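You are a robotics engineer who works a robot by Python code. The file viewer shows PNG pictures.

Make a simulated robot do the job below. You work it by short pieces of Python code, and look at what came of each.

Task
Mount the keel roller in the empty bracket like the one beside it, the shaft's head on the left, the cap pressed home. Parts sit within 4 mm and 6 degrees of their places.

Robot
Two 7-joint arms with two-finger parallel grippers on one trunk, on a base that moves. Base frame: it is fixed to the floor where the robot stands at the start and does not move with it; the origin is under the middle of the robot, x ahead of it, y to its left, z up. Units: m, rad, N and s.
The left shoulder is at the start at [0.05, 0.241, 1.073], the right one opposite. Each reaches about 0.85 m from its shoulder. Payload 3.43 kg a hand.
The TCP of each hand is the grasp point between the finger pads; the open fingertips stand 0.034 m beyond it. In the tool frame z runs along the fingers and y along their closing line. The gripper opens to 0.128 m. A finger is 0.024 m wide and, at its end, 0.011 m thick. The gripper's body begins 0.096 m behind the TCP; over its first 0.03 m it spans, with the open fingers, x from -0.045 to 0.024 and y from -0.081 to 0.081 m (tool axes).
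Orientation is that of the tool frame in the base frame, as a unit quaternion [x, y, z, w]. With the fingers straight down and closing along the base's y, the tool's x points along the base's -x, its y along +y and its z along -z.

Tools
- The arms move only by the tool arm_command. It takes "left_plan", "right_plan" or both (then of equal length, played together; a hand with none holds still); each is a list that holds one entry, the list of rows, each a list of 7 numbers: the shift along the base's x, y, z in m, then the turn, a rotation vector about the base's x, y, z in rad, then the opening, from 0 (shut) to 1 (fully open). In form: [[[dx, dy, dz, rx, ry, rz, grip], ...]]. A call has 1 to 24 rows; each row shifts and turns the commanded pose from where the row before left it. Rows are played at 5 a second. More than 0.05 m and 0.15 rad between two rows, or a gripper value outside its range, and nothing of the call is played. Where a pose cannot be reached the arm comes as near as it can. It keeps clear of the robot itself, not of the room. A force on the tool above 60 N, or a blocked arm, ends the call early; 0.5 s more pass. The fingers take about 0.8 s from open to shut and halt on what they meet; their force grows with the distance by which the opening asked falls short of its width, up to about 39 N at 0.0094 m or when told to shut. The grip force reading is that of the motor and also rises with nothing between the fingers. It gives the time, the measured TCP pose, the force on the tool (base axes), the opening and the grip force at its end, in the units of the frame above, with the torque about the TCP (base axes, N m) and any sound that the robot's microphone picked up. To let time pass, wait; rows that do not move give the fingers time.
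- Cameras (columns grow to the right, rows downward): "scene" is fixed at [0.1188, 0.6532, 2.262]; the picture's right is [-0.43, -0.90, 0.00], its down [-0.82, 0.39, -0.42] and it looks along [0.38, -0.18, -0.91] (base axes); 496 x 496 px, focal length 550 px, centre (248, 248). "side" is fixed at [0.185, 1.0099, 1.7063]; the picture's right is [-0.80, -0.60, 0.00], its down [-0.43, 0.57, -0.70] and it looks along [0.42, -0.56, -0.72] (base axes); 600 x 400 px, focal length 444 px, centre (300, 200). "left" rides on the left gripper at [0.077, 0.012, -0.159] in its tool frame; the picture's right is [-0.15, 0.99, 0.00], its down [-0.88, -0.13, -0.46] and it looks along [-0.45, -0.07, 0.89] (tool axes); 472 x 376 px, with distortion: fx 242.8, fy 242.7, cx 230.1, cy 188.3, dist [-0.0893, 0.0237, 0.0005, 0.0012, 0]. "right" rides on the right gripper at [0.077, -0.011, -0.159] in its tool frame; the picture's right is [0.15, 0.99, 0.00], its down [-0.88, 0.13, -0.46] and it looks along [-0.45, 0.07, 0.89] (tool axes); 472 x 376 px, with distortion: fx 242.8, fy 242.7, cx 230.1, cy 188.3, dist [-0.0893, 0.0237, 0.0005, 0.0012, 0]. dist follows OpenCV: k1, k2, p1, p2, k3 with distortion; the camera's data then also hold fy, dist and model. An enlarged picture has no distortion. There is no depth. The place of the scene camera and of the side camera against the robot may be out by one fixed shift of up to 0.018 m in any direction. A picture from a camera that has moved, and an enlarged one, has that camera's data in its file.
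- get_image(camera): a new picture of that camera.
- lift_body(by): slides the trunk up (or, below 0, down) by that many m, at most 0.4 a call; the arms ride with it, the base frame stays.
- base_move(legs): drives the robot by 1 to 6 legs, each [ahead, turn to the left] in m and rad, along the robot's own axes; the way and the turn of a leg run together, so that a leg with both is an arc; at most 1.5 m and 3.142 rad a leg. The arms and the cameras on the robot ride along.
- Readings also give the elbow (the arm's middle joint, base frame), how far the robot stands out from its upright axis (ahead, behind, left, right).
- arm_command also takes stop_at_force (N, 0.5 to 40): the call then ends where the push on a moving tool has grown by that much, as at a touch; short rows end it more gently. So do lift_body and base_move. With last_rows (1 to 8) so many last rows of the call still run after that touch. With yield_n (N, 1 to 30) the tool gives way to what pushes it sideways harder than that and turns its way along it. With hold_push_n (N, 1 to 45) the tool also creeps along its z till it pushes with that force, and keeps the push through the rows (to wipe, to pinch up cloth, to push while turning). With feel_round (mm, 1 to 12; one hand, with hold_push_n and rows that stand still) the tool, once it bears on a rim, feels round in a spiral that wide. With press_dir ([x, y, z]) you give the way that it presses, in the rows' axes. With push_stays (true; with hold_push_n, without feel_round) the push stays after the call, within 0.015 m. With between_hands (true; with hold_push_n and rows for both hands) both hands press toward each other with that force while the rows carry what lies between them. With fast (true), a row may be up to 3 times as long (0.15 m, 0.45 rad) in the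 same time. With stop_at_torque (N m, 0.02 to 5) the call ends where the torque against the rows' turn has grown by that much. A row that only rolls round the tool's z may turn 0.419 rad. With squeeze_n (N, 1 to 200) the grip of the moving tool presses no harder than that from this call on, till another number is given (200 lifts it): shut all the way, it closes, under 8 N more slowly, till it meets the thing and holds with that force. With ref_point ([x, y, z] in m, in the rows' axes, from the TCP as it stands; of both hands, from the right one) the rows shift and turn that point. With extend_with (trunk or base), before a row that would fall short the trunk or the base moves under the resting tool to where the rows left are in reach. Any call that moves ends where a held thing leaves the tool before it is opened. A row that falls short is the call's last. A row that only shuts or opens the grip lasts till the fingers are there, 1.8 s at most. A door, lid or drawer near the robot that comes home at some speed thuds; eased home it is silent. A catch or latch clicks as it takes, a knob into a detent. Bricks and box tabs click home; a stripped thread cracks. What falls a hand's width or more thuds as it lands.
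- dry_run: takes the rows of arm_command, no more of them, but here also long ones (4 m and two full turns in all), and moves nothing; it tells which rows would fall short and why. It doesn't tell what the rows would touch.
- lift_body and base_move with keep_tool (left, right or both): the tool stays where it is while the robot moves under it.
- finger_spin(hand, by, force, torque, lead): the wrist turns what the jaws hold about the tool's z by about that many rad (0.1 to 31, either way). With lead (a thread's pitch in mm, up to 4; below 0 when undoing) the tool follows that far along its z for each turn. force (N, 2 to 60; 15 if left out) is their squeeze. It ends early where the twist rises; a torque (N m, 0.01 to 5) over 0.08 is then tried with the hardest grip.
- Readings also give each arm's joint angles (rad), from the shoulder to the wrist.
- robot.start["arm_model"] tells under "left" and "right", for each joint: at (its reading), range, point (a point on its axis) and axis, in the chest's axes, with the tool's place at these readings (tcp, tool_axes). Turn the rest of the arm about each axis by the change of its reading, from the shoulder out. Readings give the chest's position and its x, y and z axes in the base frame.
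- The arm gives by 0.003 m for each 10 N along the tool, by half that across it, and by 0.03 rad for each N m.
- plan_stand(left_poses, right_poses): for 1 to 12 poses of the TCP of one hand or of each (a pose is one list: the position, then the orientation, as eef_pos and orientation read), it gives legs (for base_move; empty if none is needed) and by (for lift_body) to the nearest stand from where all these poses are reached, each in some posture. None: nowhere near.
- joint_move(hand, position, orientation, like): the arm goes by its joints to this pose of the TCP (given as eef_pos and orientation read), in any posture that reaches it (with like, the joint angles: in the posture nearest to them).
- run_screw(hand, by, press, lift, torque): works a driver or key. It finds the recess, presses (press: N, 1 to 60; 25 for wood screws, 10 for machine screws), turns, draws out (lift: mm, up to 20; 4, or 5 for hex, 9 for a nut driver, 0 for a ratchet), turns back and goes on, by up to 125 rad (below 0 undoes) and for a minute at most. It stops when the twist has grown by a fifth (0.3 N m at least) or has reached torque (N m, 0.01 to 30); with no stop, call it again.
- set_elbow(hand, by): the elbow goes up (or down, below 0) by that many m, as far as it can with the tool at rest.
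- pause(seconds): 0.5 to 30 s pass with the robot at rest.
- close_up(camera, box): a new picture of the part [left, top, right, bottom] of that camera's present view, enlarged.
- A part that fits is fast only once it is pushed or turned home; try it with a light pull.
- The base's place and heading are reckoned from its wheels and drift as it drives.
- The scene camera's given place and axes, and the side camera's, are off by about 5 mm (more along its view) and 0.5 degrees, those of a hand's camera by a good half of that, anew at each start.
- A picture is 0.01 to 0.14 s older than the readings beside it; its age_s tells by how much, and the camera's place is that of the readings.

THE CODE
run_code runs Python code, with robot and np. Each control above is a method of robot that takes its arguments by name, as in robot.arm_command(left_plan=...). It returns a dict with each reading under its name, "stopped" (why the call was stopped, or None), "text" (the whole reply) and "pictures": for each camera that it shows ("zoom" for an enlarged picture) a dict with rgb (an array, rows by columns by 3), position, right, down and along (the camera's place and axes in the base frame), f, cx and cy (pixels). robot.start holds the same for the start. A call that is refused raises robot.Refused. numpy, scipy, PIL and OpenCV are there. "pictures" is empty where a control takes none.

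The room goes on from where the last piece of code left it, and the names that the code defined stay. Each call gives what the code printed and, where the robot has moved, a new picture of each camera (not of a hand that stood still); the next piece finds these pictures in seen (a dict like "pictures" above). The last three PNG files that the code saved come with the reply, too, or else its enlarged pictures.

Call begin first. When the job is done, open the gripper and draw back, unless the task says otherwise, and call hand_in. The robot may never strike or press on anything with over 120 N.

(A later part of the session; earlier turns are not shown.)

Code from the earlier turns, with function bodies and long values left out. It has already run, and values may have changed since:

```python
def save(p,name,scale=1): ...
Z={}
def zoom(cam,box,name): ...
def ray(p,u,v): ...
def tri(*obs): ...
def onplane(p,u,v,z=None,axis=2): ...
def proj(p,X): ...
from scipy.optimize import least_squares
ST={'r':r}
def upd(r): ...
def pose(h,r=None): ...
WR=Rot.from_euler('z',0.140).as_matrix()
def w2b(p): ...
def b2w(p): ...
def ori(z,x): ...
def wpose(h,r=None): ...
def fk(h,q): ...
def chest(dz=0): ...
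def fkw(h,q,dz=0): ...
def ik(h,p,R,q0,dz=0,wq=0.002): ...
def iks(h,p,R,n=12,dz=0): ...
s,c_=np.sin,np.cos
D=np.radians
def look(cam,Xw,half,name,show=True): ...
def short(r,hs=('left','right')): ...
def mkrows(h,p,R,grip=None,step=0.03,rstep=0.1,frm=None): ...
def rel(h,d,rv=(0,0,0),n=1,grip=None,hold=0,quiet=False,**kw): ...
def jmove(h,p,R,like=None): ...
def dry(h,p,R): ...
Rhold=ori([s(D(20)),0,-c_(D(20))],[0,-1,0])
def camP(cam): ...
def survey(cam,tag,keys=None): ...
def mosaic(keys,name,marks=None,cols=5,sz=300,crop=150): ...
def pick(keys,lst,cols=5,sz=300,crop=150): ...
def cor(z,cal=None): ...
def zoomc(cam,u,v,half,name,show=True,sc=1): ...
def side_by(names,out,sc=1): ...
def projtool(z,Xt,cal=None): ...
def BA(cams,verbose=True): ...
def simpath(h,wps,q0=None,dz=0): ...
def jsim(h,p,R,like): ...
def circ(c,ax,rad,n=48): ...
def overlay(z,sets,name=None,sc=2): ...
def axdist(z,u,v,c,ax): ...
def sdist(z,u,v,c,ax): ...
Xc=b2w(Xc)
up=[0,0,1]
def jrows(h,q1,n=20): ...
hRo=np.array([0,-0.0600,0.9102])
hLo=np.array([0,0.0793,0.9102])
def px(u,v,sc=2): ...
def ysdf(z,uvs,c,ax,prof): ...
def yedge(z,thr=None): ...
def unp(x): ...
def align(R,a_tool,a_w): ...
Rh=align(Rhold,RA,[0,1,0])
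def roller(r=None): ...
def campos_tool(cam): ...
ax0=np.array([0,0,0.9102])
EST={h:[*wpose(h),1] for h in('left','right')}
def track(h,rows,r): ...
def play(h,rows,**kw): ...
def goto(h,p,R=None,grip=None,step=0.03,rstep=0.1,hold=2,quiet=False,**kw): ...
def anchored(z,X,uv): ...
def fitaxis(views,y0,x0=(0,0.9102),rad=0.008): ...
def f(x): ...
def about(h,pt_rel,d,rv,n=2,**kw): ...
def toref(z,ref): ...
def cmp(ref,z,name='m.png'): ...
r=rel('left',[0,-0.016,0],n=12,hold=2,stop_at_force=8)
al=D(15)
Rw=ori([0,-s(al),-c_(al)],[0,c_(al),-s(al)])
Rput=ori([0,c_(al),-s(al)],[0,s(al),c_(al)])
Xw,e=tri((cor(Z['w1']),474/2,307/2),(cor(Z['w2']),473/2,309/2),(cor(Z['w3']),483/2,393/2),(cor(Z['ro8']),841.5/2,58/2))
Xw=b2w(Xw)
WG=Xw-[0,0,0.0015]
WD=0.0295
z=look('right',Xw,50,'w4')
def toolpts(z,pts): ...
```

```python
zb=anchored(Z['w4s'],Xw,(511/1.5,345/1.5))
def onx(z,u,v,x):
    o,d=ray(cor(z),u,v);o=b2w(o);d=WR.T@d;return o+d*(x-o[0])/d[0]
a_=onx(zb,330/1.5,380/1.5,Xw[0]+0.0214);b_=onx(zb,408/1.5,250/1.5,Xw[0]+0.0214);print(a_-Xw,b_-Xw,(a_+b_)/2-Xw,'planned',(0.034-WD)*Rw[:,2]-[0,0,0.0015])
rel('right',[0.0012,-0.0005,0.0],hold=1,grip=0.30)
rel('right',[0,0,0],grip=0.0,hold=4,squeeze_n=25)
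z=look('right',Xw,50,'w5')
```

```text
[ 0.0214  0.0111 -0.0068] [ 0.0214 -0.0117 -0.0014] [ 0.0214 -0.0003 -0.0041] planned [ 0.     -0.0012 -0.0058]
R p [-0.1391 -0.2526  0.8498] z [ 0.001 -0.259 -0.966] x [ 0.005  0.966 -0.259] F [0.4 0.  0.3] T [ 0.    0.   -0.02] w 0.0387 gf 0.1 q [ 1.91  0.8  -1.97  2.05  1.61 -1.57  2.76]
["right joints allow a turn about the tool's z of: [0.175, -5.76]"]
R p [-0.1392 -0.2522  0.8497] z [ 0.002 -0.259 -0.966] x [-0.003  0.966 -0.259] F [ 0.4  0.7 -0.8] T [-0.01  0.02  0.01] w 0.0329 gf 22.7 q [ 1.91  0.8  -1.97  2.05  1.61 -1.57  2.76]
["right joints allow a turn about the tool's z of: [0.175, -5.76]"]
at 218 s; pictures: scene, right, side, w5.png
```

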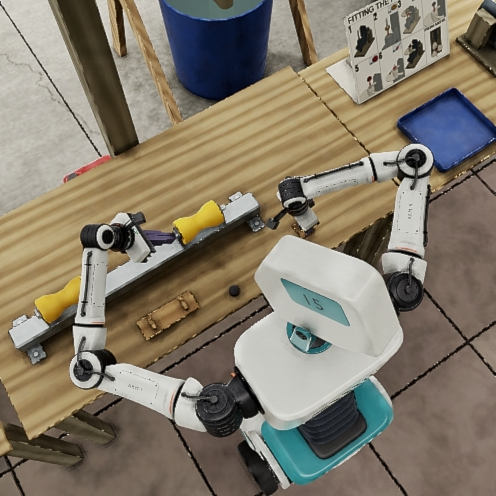

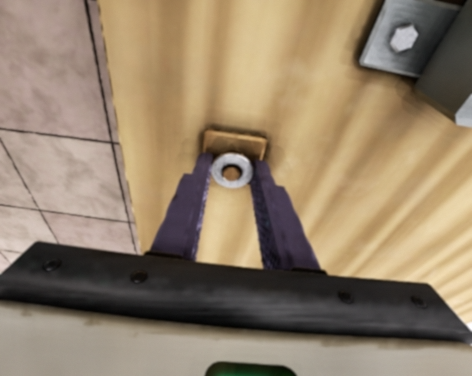

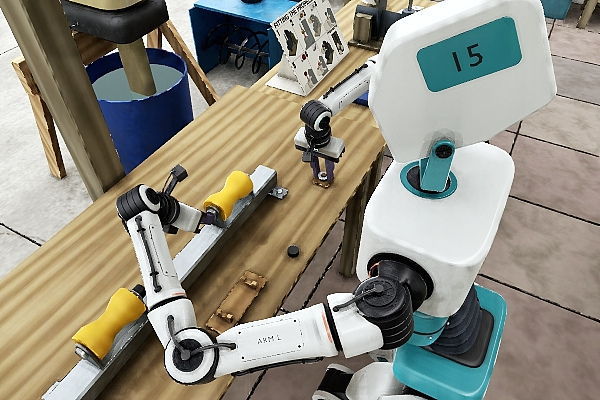

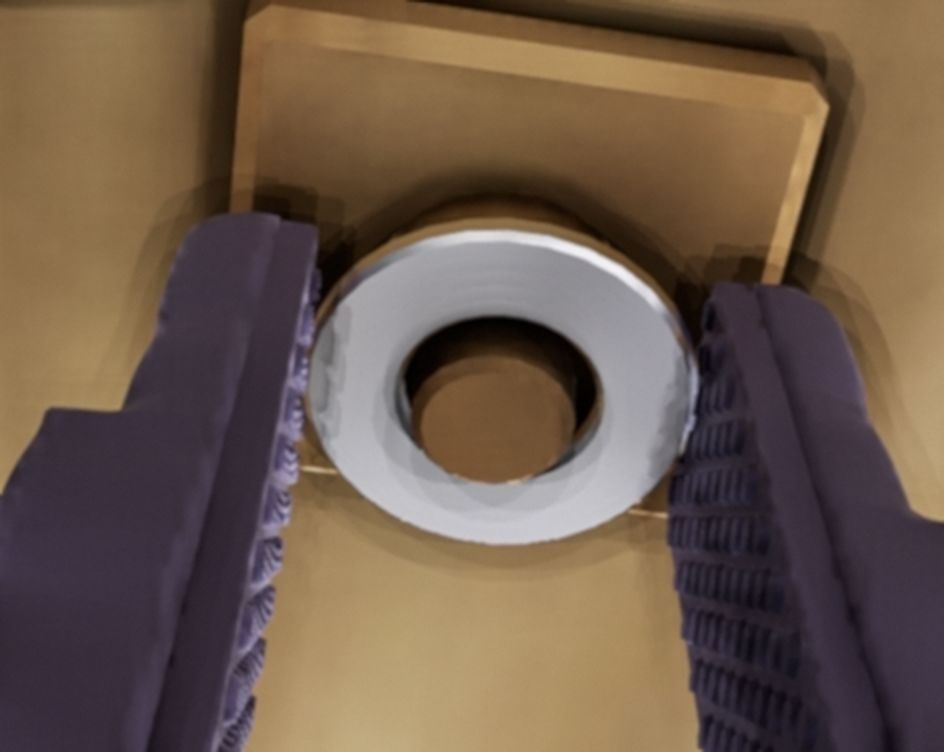

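```python
p0,R0=EST['right'][:2];WT=R0.T@(Xw-[0,0,0.0015]-p0);WA=R0.T@np.array([0,0,-1.]);print(WT,WA)
rel('right',[0,0,0.02],n=5,hold=1,stop_at_force=4)
look('right',Xw+[0,0,0.02],50,'w6',show=False)
goto('right',[-0.11,-0.24,0.96],Rw,quiet=True)
goto('right',[-0.02,-0.17,0.97],Rput,step=0.02)
SA=np.array([0,-0.078,0.9097])
goto('right',SA+[0,-0.02,0]-Rput@WT,Rput,step=0.008,stop_at_force=3)
look('right',SA+[0,-0.012,0],50,'w7')
look('side',SA+[0,-0.012,0],25,'w7s')
save(Z['w6'],'w6.png',1.5)
```

```text
[ 0.0002 -0.0012  0.0296] [ 0.2588 -0.0008  0.9659]
R p [-0.1393 -0.2554  0.8691] z [ 0.002 -0.259 -0.966] x [-0.003  0.966 -0.259] F [ 0.2  0.3 -0.3] T [ 0.01 -0.03 -0.02] w 0.0329 gf 22.8 q [ 1.95  0.8  -1.96  2.05  1.65 -1.6   2.74]
["right joints allow a turn about the tool's z of: [0.175, -5.76]"]
R p [-0.0199 -0.1699  0.9699] z [-0.004  0.966 -0.26 ] x [-0.005  0.26   0.966] F [-0.4 -0.2 -0.2] T [0.03 0.02 0.01] w 0.0329 gf 22.8 q [ 1.32  0.98 -1.35  1.38  2.73 -1.2   1.66]
["right joints allow a turn about the tool's z of: [1.396, -5.061]"]
R p [ 0.0009 -0.1257  0.9165] z [-0.001  0.966 -0.259] x [-0.004  0.259  0.966] F [-0.7  0.3 -0.9] T [-0.02  0.02  0.  ] w 0.0329 gf 22.3 q [ 1.11  0.81 -1.14  1.29  2.54 -1.18  1.68]
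["right joints allow a turn about the tool's z of: [1.396, -4.887]"]
at 228 s; pictures: scene, right, side, w7.png, w7s.png, w6.png
```

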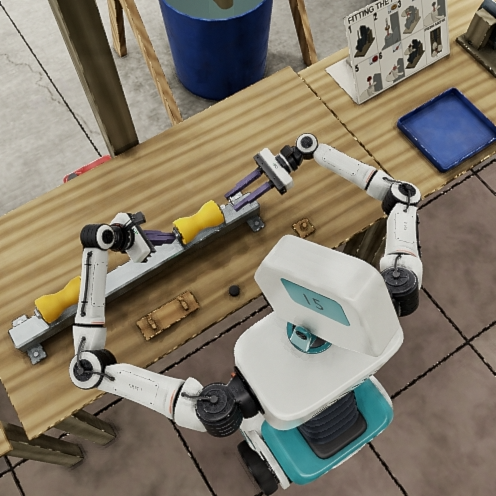

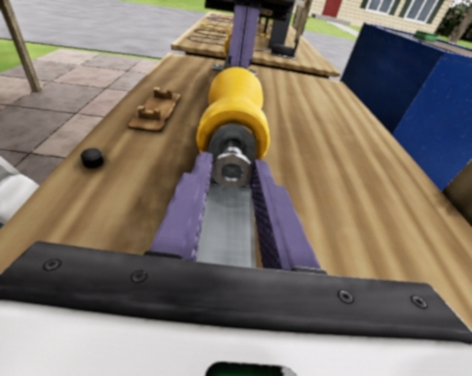

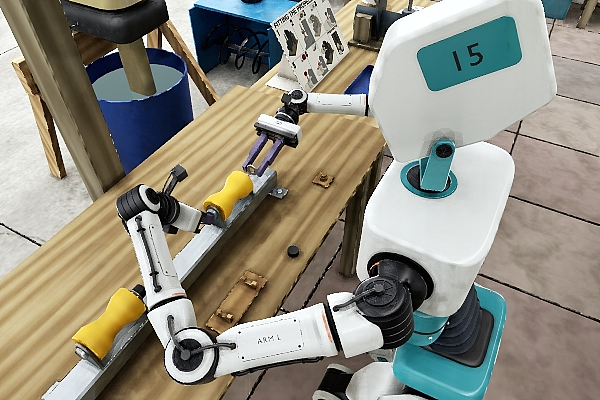

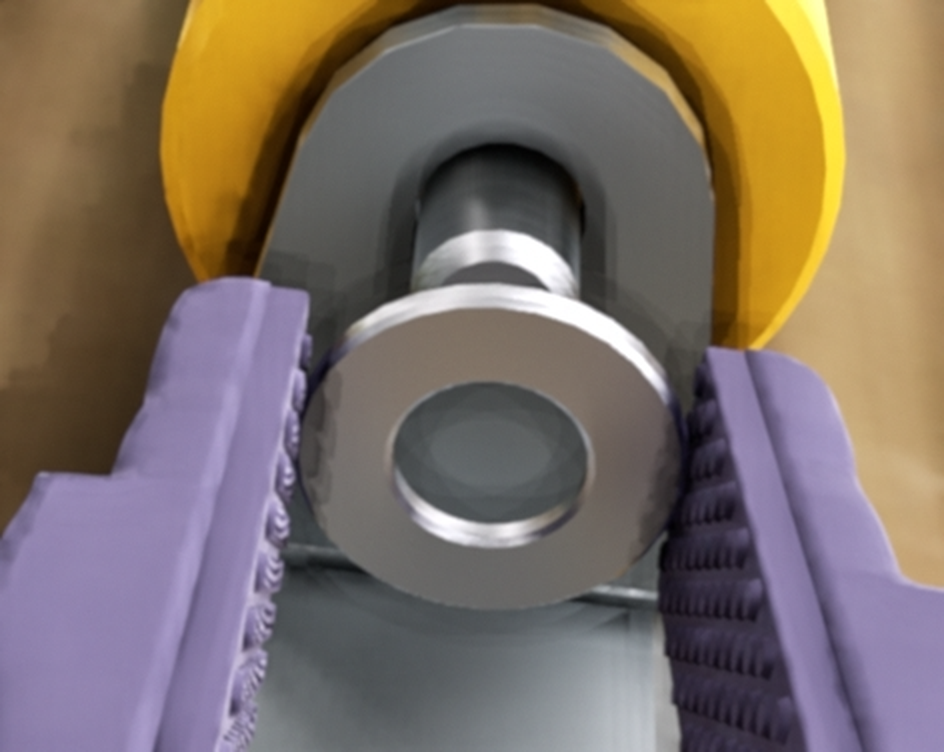

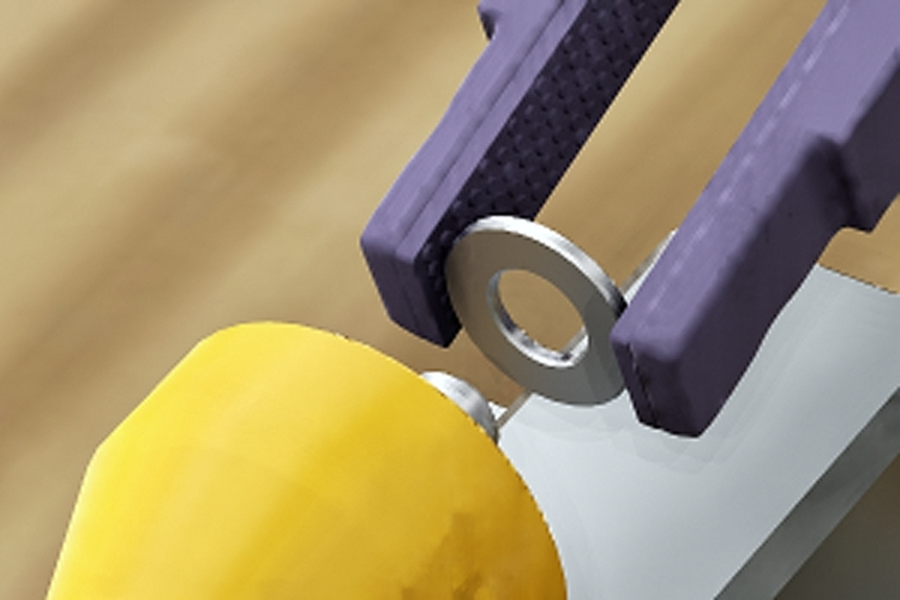

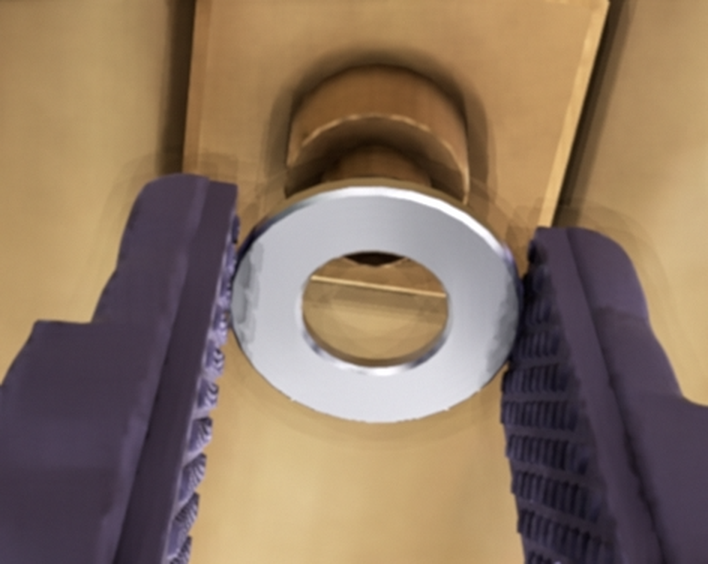

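```python
sref=anchored(Z['in3s'],hLo,(596/1.5,267.5/1.5))
def sidefix(z):
    zz=cor(z);o=dict(zz);o['position']=sref['position'];o['cam']='fixed';o['rgb']=z['rgb'];return o
za=anchored(Z['w7'],hRo,(500/2,212/2));zb=sidefix(Z['w7s'])
print('anchor shift',WR.T@(za['position']-cor(Z['w7'])['position']))
def f(x):
    return np.r_[(proj(cor(za),w2b(x+[0,-0.0015,0]))-np.array([492,463])/2),(proj(cor(zb),w2b(x+[0,0.0015,0]))-np.array([536,318])/1.5)]
so=least_squares(f,SA+[0,-0.02,0],x_scale=1e-3);wc=so.x;print('washer',wc,so.fun,'by pose',EST['right'][0]+EST['right'][1]@WT)
ey=[0,1,0]
im1=overlay(za,[circ(hRo,ey,0.0085),circ(wc-[0,0.0015,0],ey,0.0086),circ(wc-[0,0.0015,0],ey,0.0168),circ([0,-0.076,0.9097],ey,0.008),circ([0,-0.078,0.9097],ey,0.006)],'m.png')
im2=overlay(zb,[circ(wc+[0,0.0015,0],ey,0.0086),circ(wc+[0,0.0015,0],ey,0.0168),circ([0,-0.076,0.9097],ey,0.008)],'n.png',sc=1.5)
```

```text
anchor shift [ 0.0001 -0.0001 -0.0002]
washer [ 0.0004 -0.0994  0.9107] [-0.656   0.2275 -0.8228 -0.396 ] by pose [-0.0001 -0.0978  0.9096]
at 228 s; pictures: m.png, n.png
```

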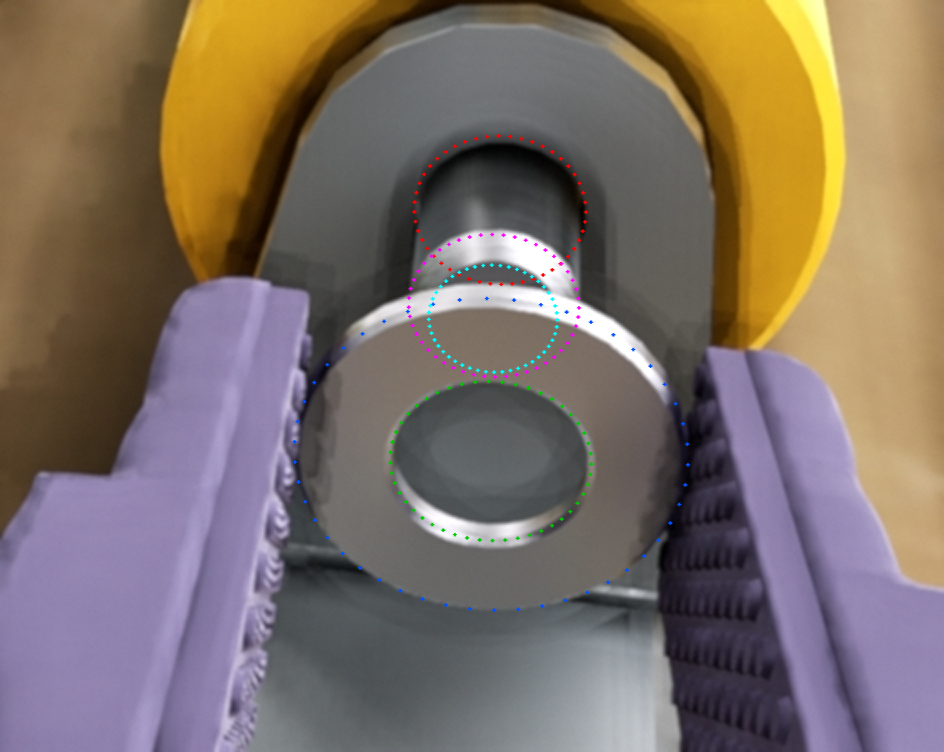

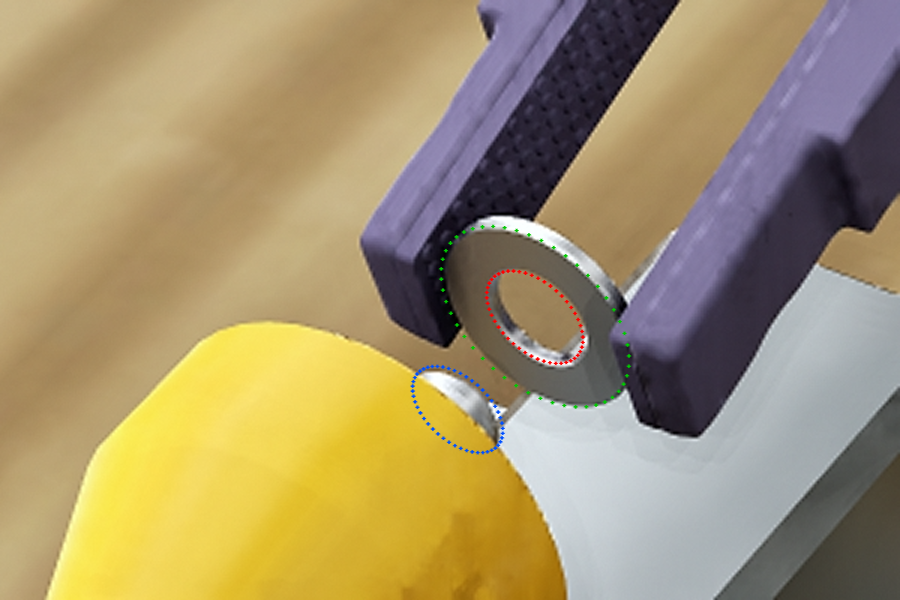

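```python
rel('right',[-0.0002,0.018,-0.001],n=9,hold=2,stop_at_force=3)
look('right',SA+[0,-0.002,0],45,'w8')
if not ST['r']['stopped']:
    rel('right',[0,0.012,0],n=10,hold=2,stop_at_force=3)
    look('right',SA+[0,0.005,0],45,'w9')
short(ST['r'],['left'])
```

```text
R p [-0.0003 -0.1083  0.9162] z [-0.001  0.966 -0.259] x [-0.004  0.259  0.966] F [-0.3  0.3  0.2] T [ 0.01 -0.02  0.  ] w 0.0329 gf 22.7 q [ 1.11  0.78 -1.14  1.31  2.52 -1.14  1.7 ]
["right joints allow a turn about the tool's z of: [1.396, -4.887]"]
R p [ 0.0014 -0.0974  0.9156] z [-0.004  0.965 -0.264] x [-0.005  0.264  0.965] F [-0.8  0.6 -1.5] T [-0.06 -0.01  0.02] w 0.0329 gf 22.5 q [ 1.12  0.77 -1.15  1.32  2.5  -1.12  1.71]
["right joints allow a turn about the tool's z of: [1.396, -4.887]"]
L p [0.0006 0.12   0.93  ] z [ 0.009 -0.632 -0.775] x [-0.    -0.775  0.632] F [-0.2  2.6 -0.2] T [0.06 0.03 0.01] w 0.0006 gf 0.1 q [ 1.3   0.71 -1.02  1.45  1.83 -1.45  2.28]
["right joints allow a turn about the tool's z of: [1.396, -4.887]"]
at 233 s; pictures: scene, right, side, w8.png, w9.png
```

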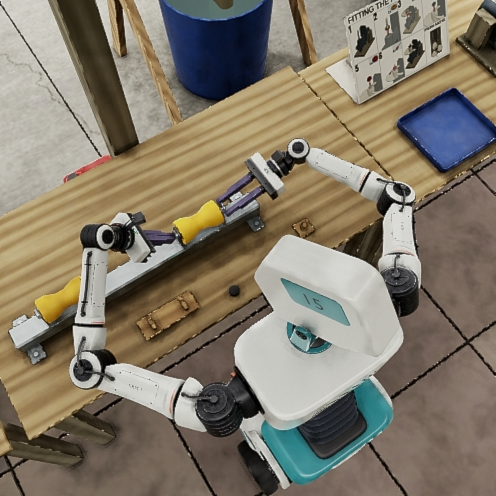

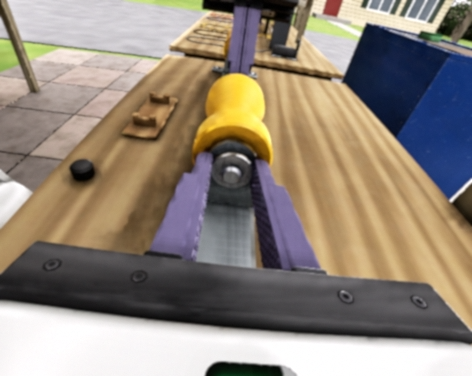

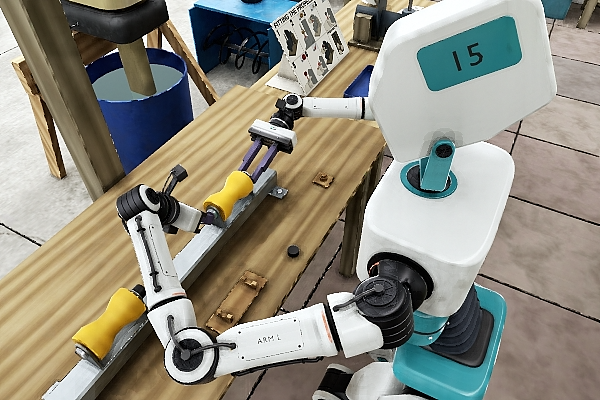

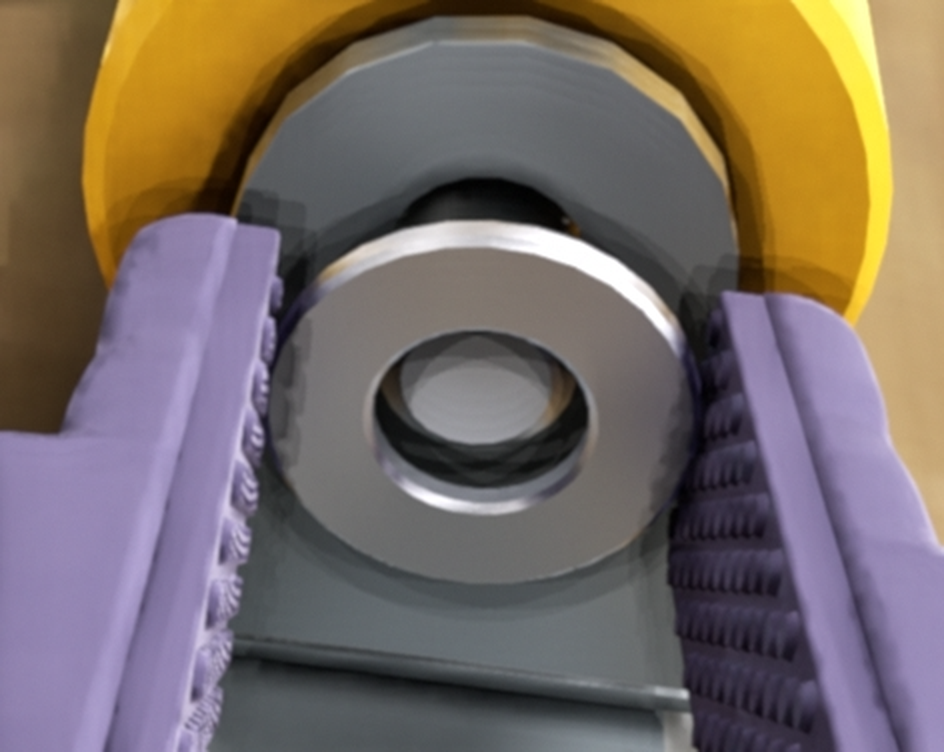

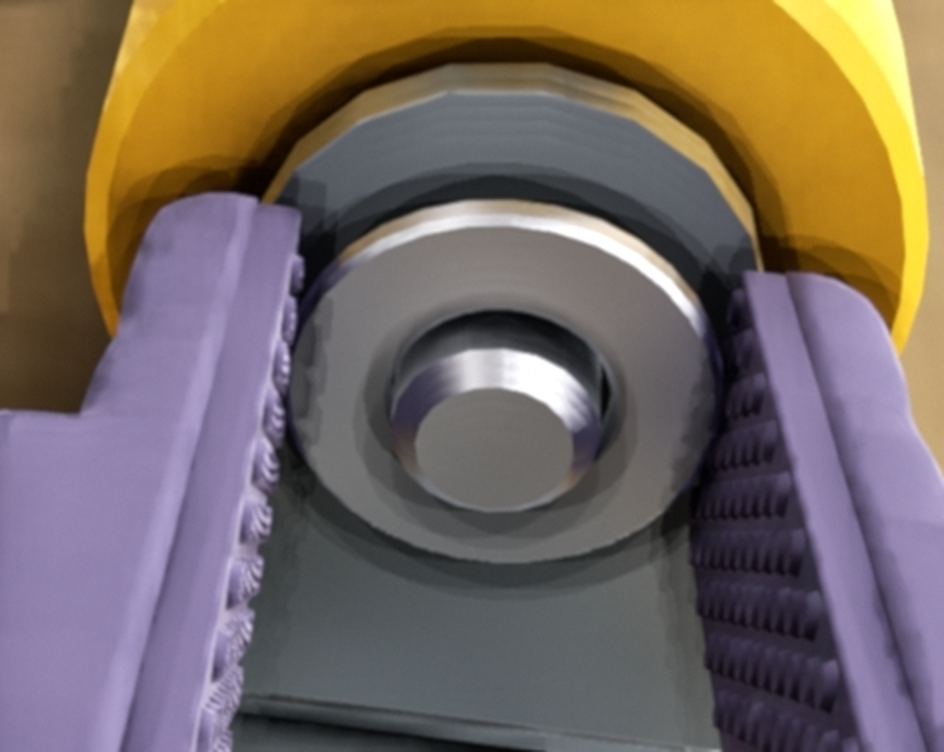

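```python
rel('right',[-0.0003,0.004,0],n=6,hold=1,stop_at_force=2.5)
rel('right',[0,-0.0004,0],grip=0.31,hold=4)
rel('right',[0,-0.012,0],n=4,hold=1,quiet=True)
look('right',SA+[0,0.005,0],45,'w10')
rel('right',[0,0,-0.008],n=2,grip=0.16,hold=4)
look('right',SA+[0,0.005,0],45,'w11')
```

```text
R p [-0.0011 -0.096   0.9152] z [-0.003  0.965 -0.261] x [-0.004  0.261  0.965] F [-0.9 -0.5 -0.9] T [-0.01 -0.02  0.06] w 0.0329 gf 22.8 q [ 1.11  0.76 -1.15  1.33  2.5  -1.11  1.71]
STOPPED stopped in row 4 (right hand): the force on the tool changed by as much as was asked; the commanded pose now lies on the row's line, as far along as the tool got
["right joints allow a turn about the tool's z of: [1.396, -4.887]", "stopped in row 4 (right hand): the force on the tool changed by as much as was asked; the commanded pose now lies on the row's line, as far along as the tool got"]
R p [-0.001  -0.0961  0.9151] z [-0.004  0.967 -0.255] x [0.    0.255 0.967] F [-0.7  0.1 -0.1] T [-0.01  0.03 -0.01] w 0.04 gf 0.0 q [ 1.11  0.76 -1.15  1.32  2.51 -1.11  1.71]
["right joints allow a turn about the tool's z of: [1.396, -4.887]"]
R p [-0.0002 -0.1087  0.9087] z [-0.007  0.967 -0.256] x [-0.001  0.256  0.967] F [-0.2 -0.1 -0.3] T [ 0.02  0.02 -0.03] w 0.0253 gf 0.1 q [ 1.09  0.78 -1.13  1.3   2.51 -1.14  1.69]
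["right joints allow a turn about the tool's z of: [1.396, -4.887]"]
at 239 s; pictures: scene, right, side, w10.png, w11.png
```

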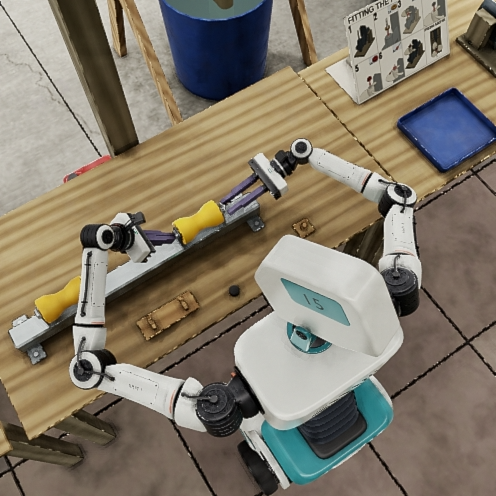

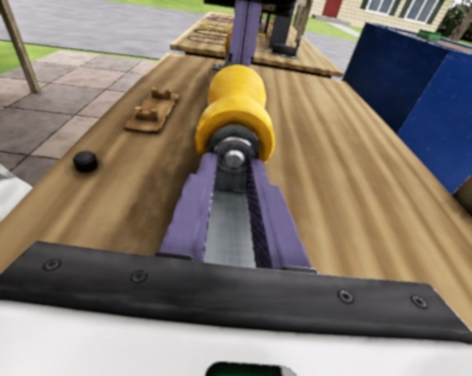

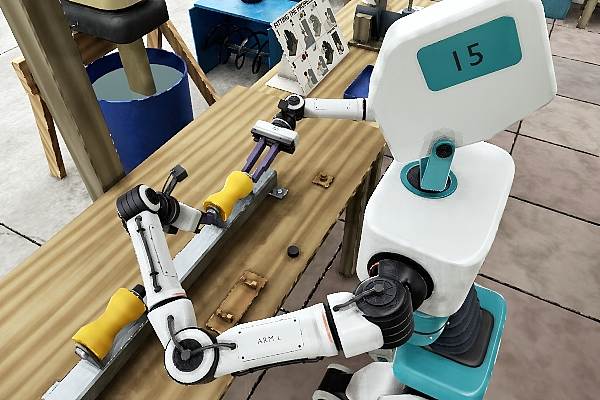

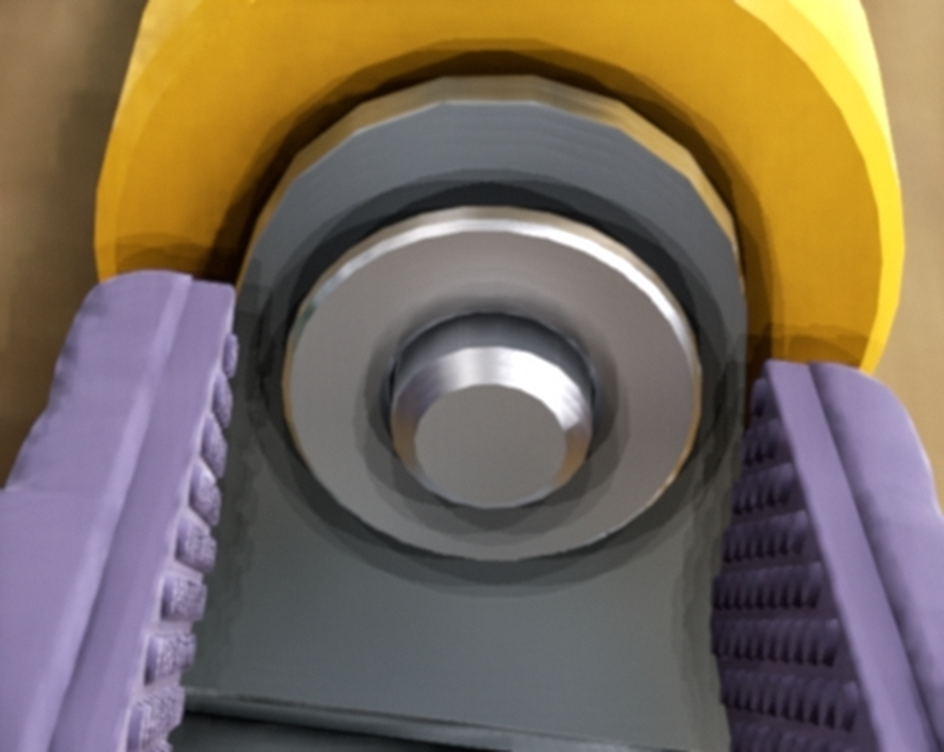

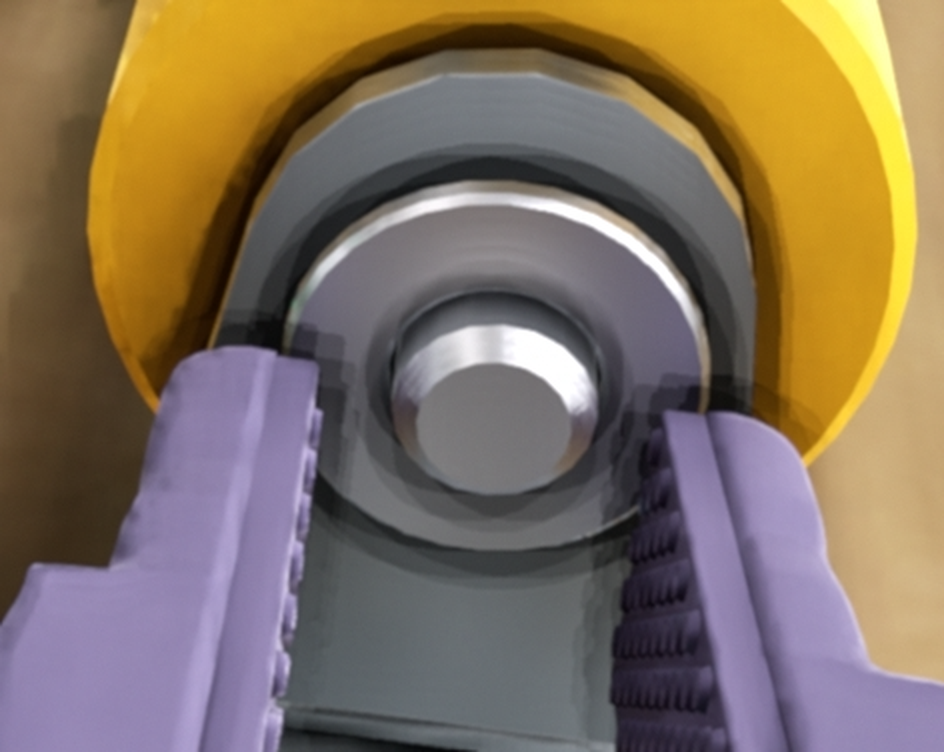

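```python
rel('right',[0,0.012,0],n=12,hold=1,stop_at_force=3)
rel('right',[0,-0.03,0.003],n=6,hold=1)
look('right',SA+[0,0.005,0],45,'w12')
Rcp=ori([0,-s(al),-c_(al)],[0,c_(al),-s(al)])
for hd in[90,60,120,135,180,0]:
    hh=np.array([c_(D(hd)),s(D(hd)),0]);Rc=ori(-s(al)*hh+[0,0,-c_(al)],hh)
    q,e,m=ik('right',Xc+[0,0,0.015],Rc,np.array([1.9,0.2,-1.9,2.0,1.6,-1.5,2.7-(hd-90)/57.3 if hd>=45 else -2]));print(hd,q.round(2),round(e,4),round(m,2),fkw('right',q)[2][[3,5]].round(2))
```

```text
R p [ 0.0016 -0.0986  0.9079] z [-0.005  0.967 -0.257] x [-0.003  0.257  0.967] F [-1.  -1.7  0.7] T [-0.02 -0.02  0.02] w 0.0205 gf 0.1 q [ 1.09  0.76 -1.13  1.31  2.5  -1.12  1.7 ]
STOPPED stopped in row 13 (right hand): the force on the tool changed by as much as was asked; the commanded pose now lies on the row's line, as far along as the tool got
["right joints allow a turn about the tool's z of: [1.396, -4.887]", "stopped in row 13 (right hand): the force on the tool changed by as much as was asked; the commanded pose now lies on the row's line, as far along as the tool got"]
R p [ 0.0007 -0.129   0.9117] z [-0.003  0.967 -0.256] x [-0.     0.256  0.967] F [ 0.5 -0.1  0.4] T [-0.01  0.   -0.01] w 0.0205 gf 0.1 q [ 1.09  0.8  -1.11  1.28  2.52 -1.19  1.67]
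["right joints allow a turn about the tool's z of: [1.396, -4.887]"]
90 [ 2.23 -0.27 -2.21  1.68  2.3  -1.11  3.  ] 0.0 0.0 [[-0.25 -0.15  1.25]
 [-0.19  0.08  1.06]]
60 [ 2.4  -0.4  -2.48  1.61  2.86 -0.99  3.  ] 0.0172 0.0 [[-0.28 -0.11  1.27]
 [-0.15  0.06  1.06]]
120 [ 1.86 -0.06 -1.86  1.79  1.71 -1.47  2.83] 0.0 0.18 [[-0.19 -0.21  1.16]
 [-0.22  0.07  1.06]]
135 [ 1.83 -0.02 -1.83  1.86  1.62 -1.47  2.63] 0.0 0.38 [[-0.19 -0.22  1.15]
 [-0.24  0.06  1.06]]
180 [ 1.77  0.12 -1.79  2.05  1.42 -1.4   1.94] 0.0 0.47 [[-0.18 -0.26  1.14]
 [-0.25  0.02  1.06]]
0 [ 1.63  0.16 -1.69  1.65  1.88 -1.49 -1.69] 0.0 0.52 [[-0.18 -0.28  1.09]
 [-0.13  0.02  1.06]]
at 244 s; pictures: scene, right, side, w12.png
```

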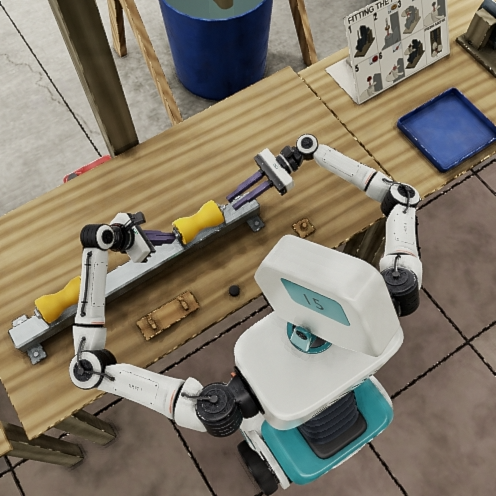

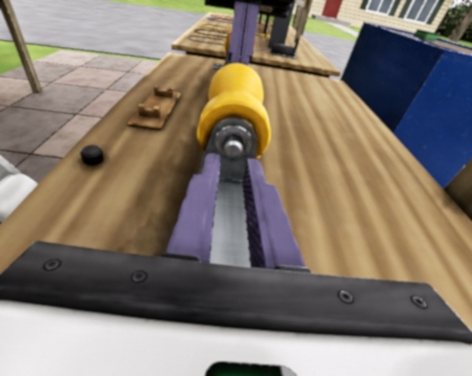

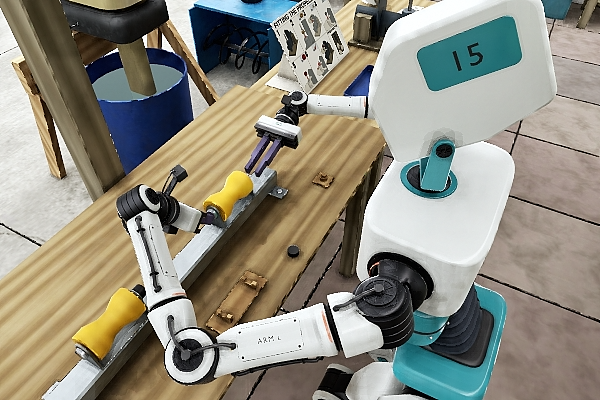

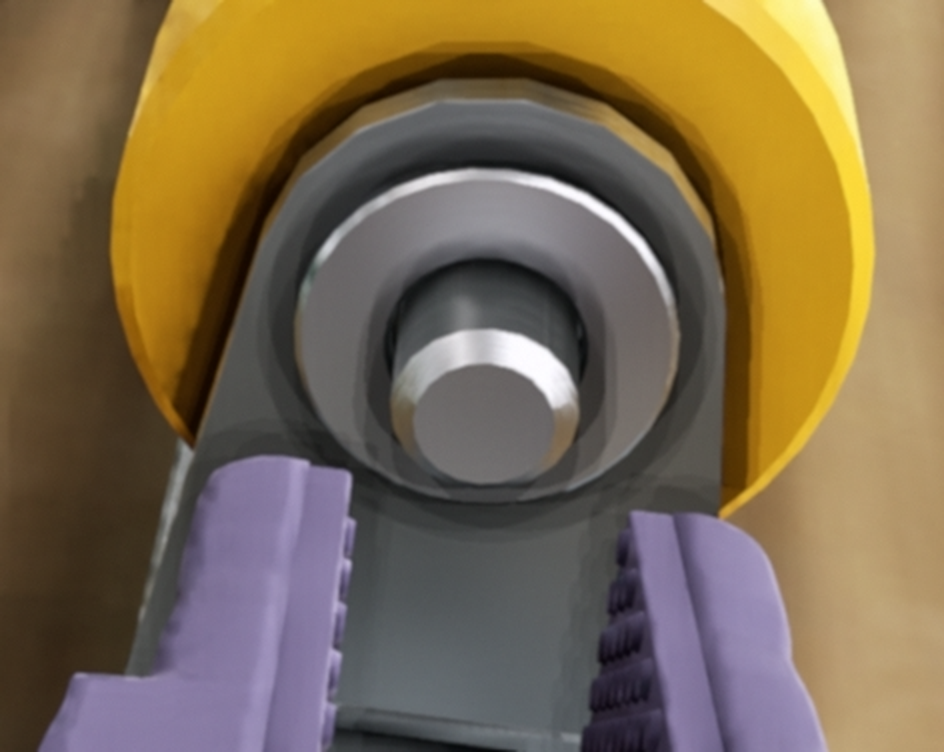

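```python
al2=D(12);hd=150
hh=np.array([c_(D(hd)),s(D(hd)),0]);Rc=ori(-s(al2)*hh+[0,0,-c_(al2)],hh)
Rput2=ori([0,c_(al2),-s(al2)],[0,s(al2),c_(al2)])
goto('right',[-0.02,-0.16,0.99],Rput,grip=0.45,quiet=True,squeeze_n=200)
goto('right',[-0.14,-0.12,0.98],ori([0,0.1,-1],hh),step=0.02)
CG=np.array([Xc[0],Xc[1],0.799+0.002+0.0025])  # where the middle of the fingertips' end goes
goto('right',CG-0.034*Rc[:,2]+[0,0,0.09],Rc)
goto('right',CG-0.034*Rc[:,2]+[0,0,0.035],Rc,step=0.015)
z=look('right',Xc-[0,0,0.005],50,'c1',show=False)
overlay(z,[circ(Xc,up,0.012),circ(Xc-[0,0,0.003],up,0.015),circ(Xc-[0,0,0.0185],up,0.015)],'m.png')
```

```text
R p [-0.1398 -0.1208  0.9814] z [ 0.     0.099 -0.995] x [-0.865  0.499  0.049] F [ 0.1 -1.1 -1. ] T [-0.02  0.   -0.01] w 0.0575 gf 0.1 q [ 1.77  0.64 -1.34  1.89  1.87 -1.75  1.83]
["right joints allow a turn about the tool's z of: [1.222, -4.887]"]
R p [-0.1985  0.0226  0.9259] z [ 0.181 -0.109 -0.977] x [-0.844  0.493 -0.211] F [-0.4 -0.2  0.1] T [ 0.01 -0.02  0.  ] w 0.0575 gf 0.1 q [ 1.82  0.07 -1.5   1.89  1.68 -1.72  2.34]
["right joints allow a turn about the tool's z of: [0.698, -5.236]"]
R p [-0.2013  0.0248  0.8713] z [ 0.179 -0.108 -0.978] x [-0.847  0.489 -0.209] F [ 0.5  0.4 -0.1] T [-0.01  0.   -0.01] w 0.0575 gf 0.0 q [ 1.75  0.06 -1.61  1.92  1.58 -1.64  2.37]
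["right joints allow a turn about the tool's z of: [0.524, -5.236]"]
at 252 s; pictures: scene, right, side, m.png
```

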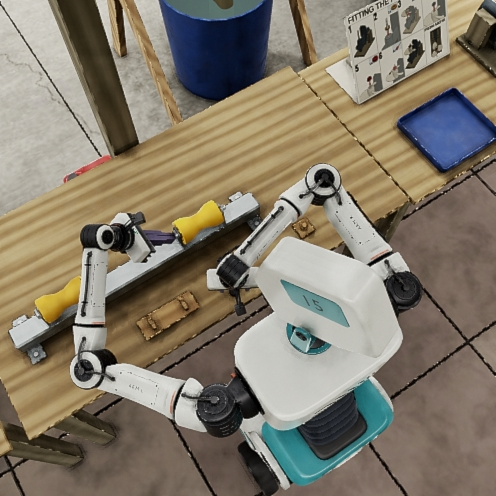

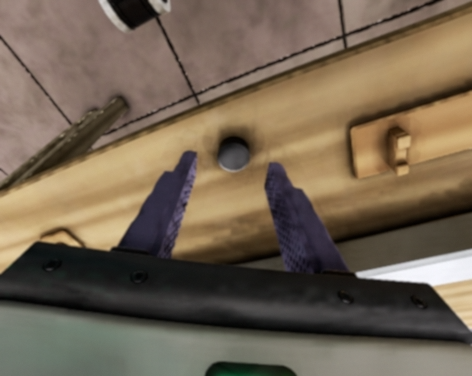

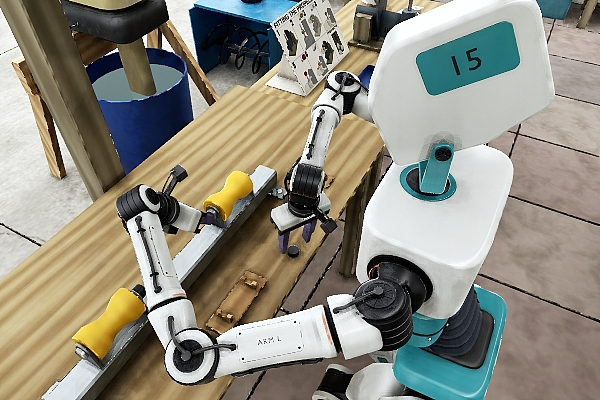

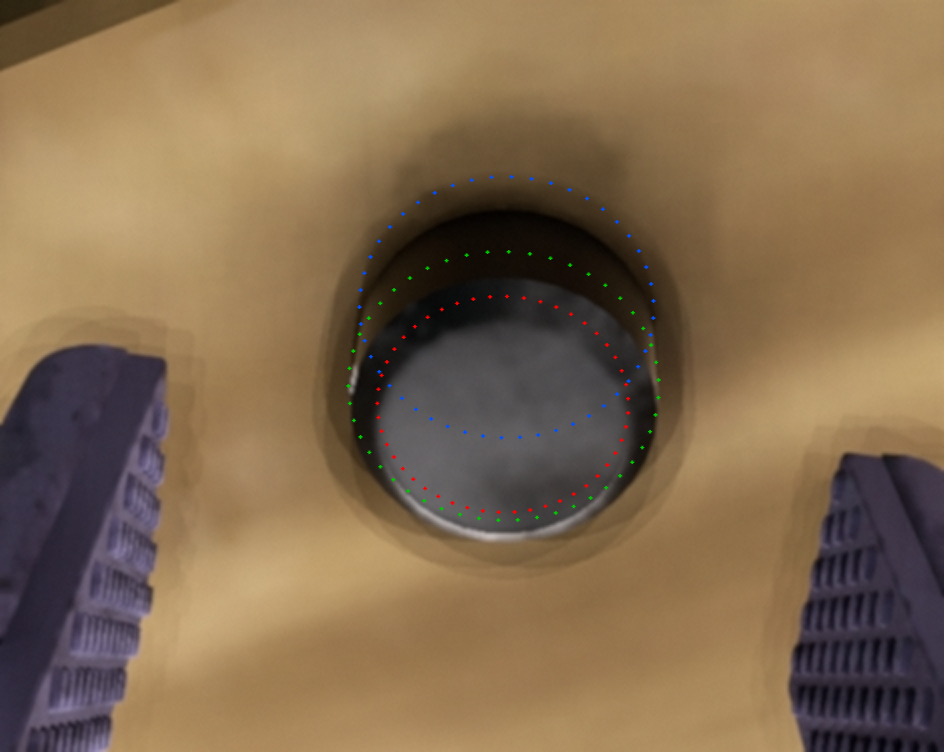

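```python
Xc2,e=tri((cor(Z['cap1']),448/2,377/2),(cor(Z['cap2']),456/2,432/2),(cor(Z['c1']),502/2,427/2));Xc2=b2w(Xc2);print(Xc2,e,EST['right'][0])
CG=np.array([Xc[0],Xc[1],0.8035])-0.001*hh
goto('right',CG-0.034*Rc[:,2],Rc,grip=0.32,step=0.004,stop_at_force=3)
z=look('right',Xc-[0,0,0.005],50,'c2')
look('side',Xc,20,'c2s')
```

```text
[-0.193   0.0198  0.8187] [0.0004, 0.0009, 0.0011] [-0.1998  0.0235  0.8717]
R p [-0.1998  0.0229  0.8355] z [ 0.178 -0.108 -0.978] x [-0.847  0.49  -0.208] F [ 0.2 -0.5 -0.5] T [-0.01 -0.02  0.  ] w 0.0413 gf 0.0 q [ 1.69  0.06 -1.68  1.93  1.5  -1.59  2.38]
["right joints allow a turn about the tool's z of: [0.524, -5.236]"]
at 254 s; pictures: scene, right, side, c2.png, c2s.png
```

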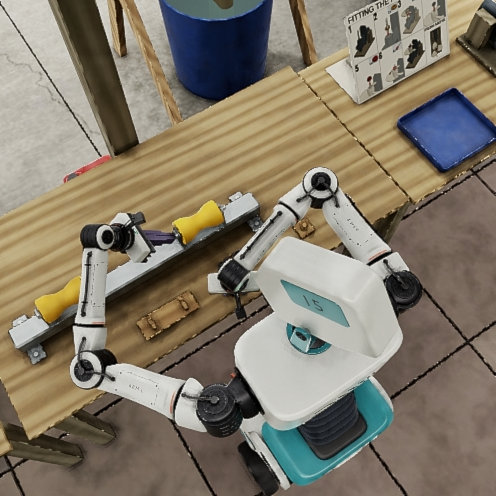

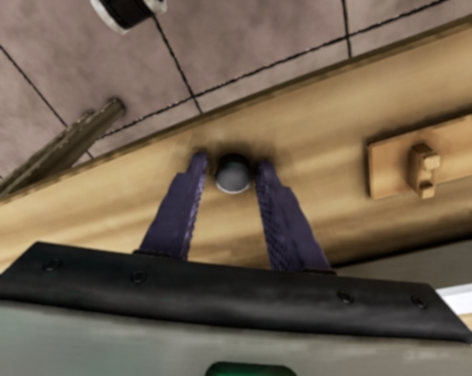

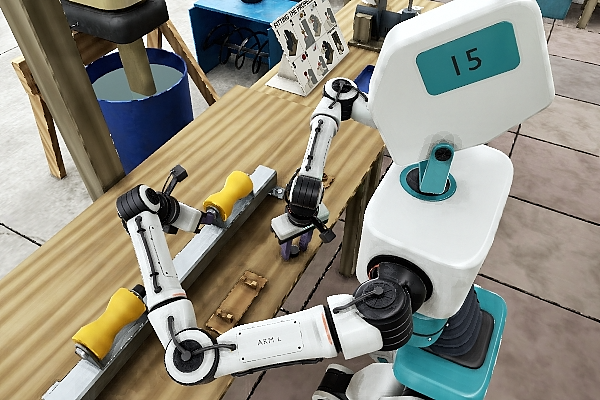

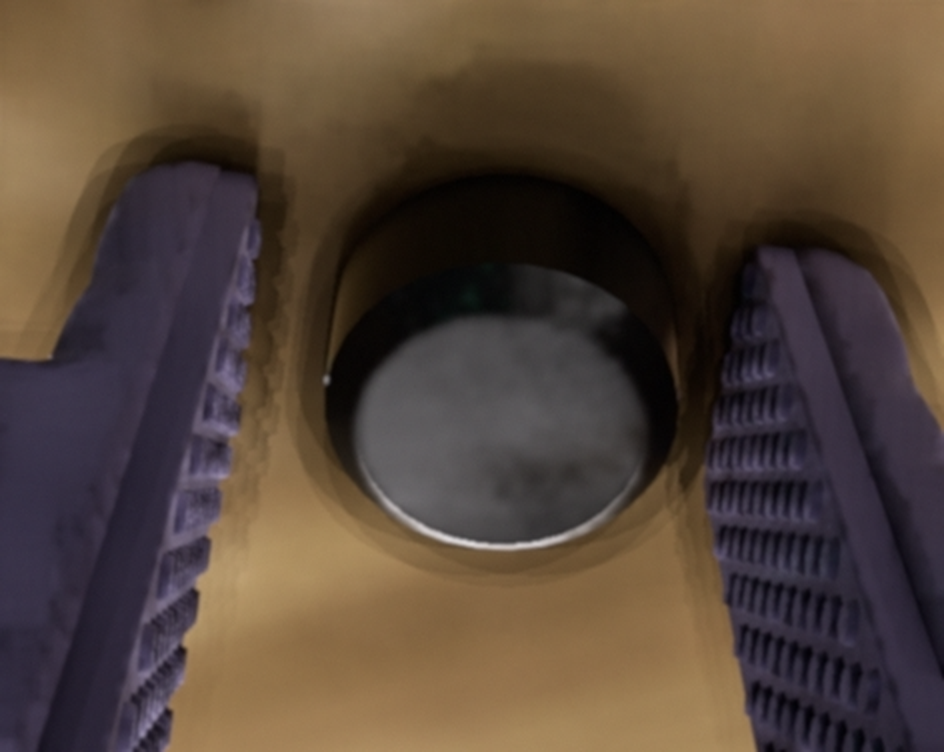

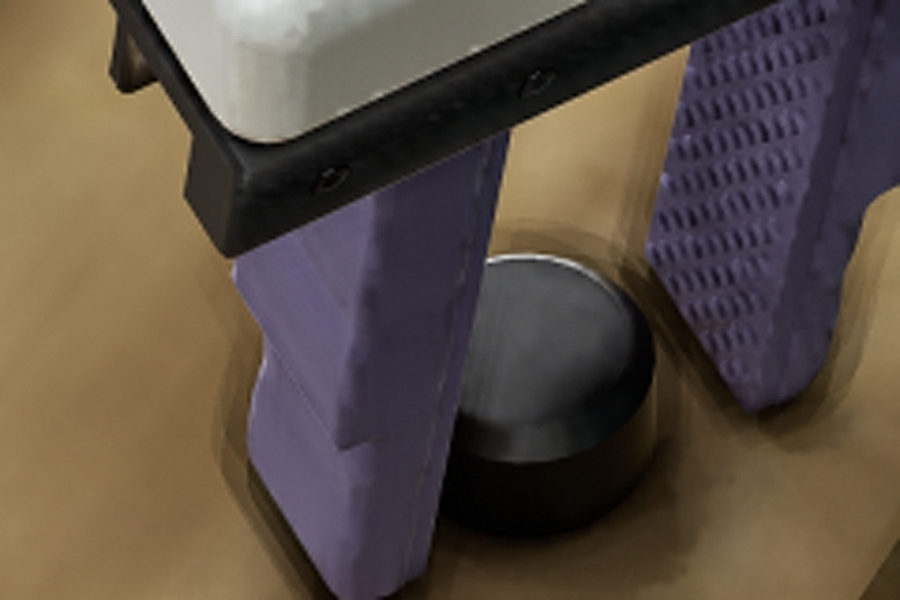

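```python
rel('right',0.0018*Rc[:,1]+[0,0,0.0003],hold=1,grip=0.27,quiet=True)
rel('right',[0,0,0],grip=0.0,hold=5)
look('right',Xc-[0,0,0.005],50,'c3',show=False)
p0,R0=EST['right'][:2];CT=R0.T@(np.array([Xc2[0],Xc2[1],0.7995])-p0);CT[1]=0.0005;print('mouth in tool',CT)
rel('right',[0,0,0.03],n=5,hold=1,stop_at_force=5)
goto('right',[-0.17,-0.05,0.97],Rc,quiet=True)
goto('right',[-0.12,-0.14,0.98],ori([0,0.2,-1],hh),quiet=True)
goto('right',[-0.02,-0.17,0.97],Rput2,step=0.02)
SA=np.array([0.0001,-0.077,0.9097])
goto('right',SA+[0,-0.018,0]-Rput2@CT,Rput2,step=0.008,stop_at_force=3)
look('right',SA+[0,-0.015,0],50,'c4')
look('side',SA+[0,-0.012,0],25,'c4s')
save(Z['c3'],'c3.png',2)
```

```text
R p [-0.1992  0.0243  0.837 ] z [ 0.178 -0.108 -0.978] x [-0.847  0.49  -0.208] F [ 0.8 -0.2  0.2] T [-0.03 -0.02  0.  ] w 0.0288 gf 39.0 q [ 1.69  0.05 -1.68  1.92  1.5  -1.59  2.38]
["right joints allow a turn about the tool's z of: [0.524, -5.236]"]
mouth in tool [0.0012 0.0005 0.0379]
R p [-0.1985  0.0247  0.867 ] z [ 0.179 -0.108 -0.978] x [-0.847  0.489 -0.209] F [-0.7  0.3 -0.2] T [ 0.01 -0.03  0.04] w 0.0288 gf 38.9 q [ 1.73  0.06 -1.61  1.92  1.57 -1.64  2.37]
["right joints allow a turn about the tool's z of: [0.524, -5.236]"]
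R p [-0.0187 -0.1716  0.9704] z [ 0.004  0.978 -0.207] x [-0.002  0.207  0.978] F [-0.5  0.5  0. ] T [ 0.    0.03 -0.01] w 0.0288 gf 38.9 q [ 1.14  0.96 -1.09  1.38  2.63 -1.24  1.72]
["right joints allow a turn about the tool's z of: [1.396, -5.061]"]
R p [-0.0012 -0.1327  0.9177] z [ 0.005  0.978 -0.209] x [-0.004  0.209  0.978] F [-0.  -0.9 -0.1] T [-0.03 -0.03  0.03] w 0.0288 gf 38.7 q [ 1.03  0.8  -1.03  1.29  2.52 -1.2   1.68]
["right joints allow a turn about the tool's z of: [1.396, -4.887]"]
at 268 s; pictures: scene, right, side, c4.png, c4s.png, c3.png
```

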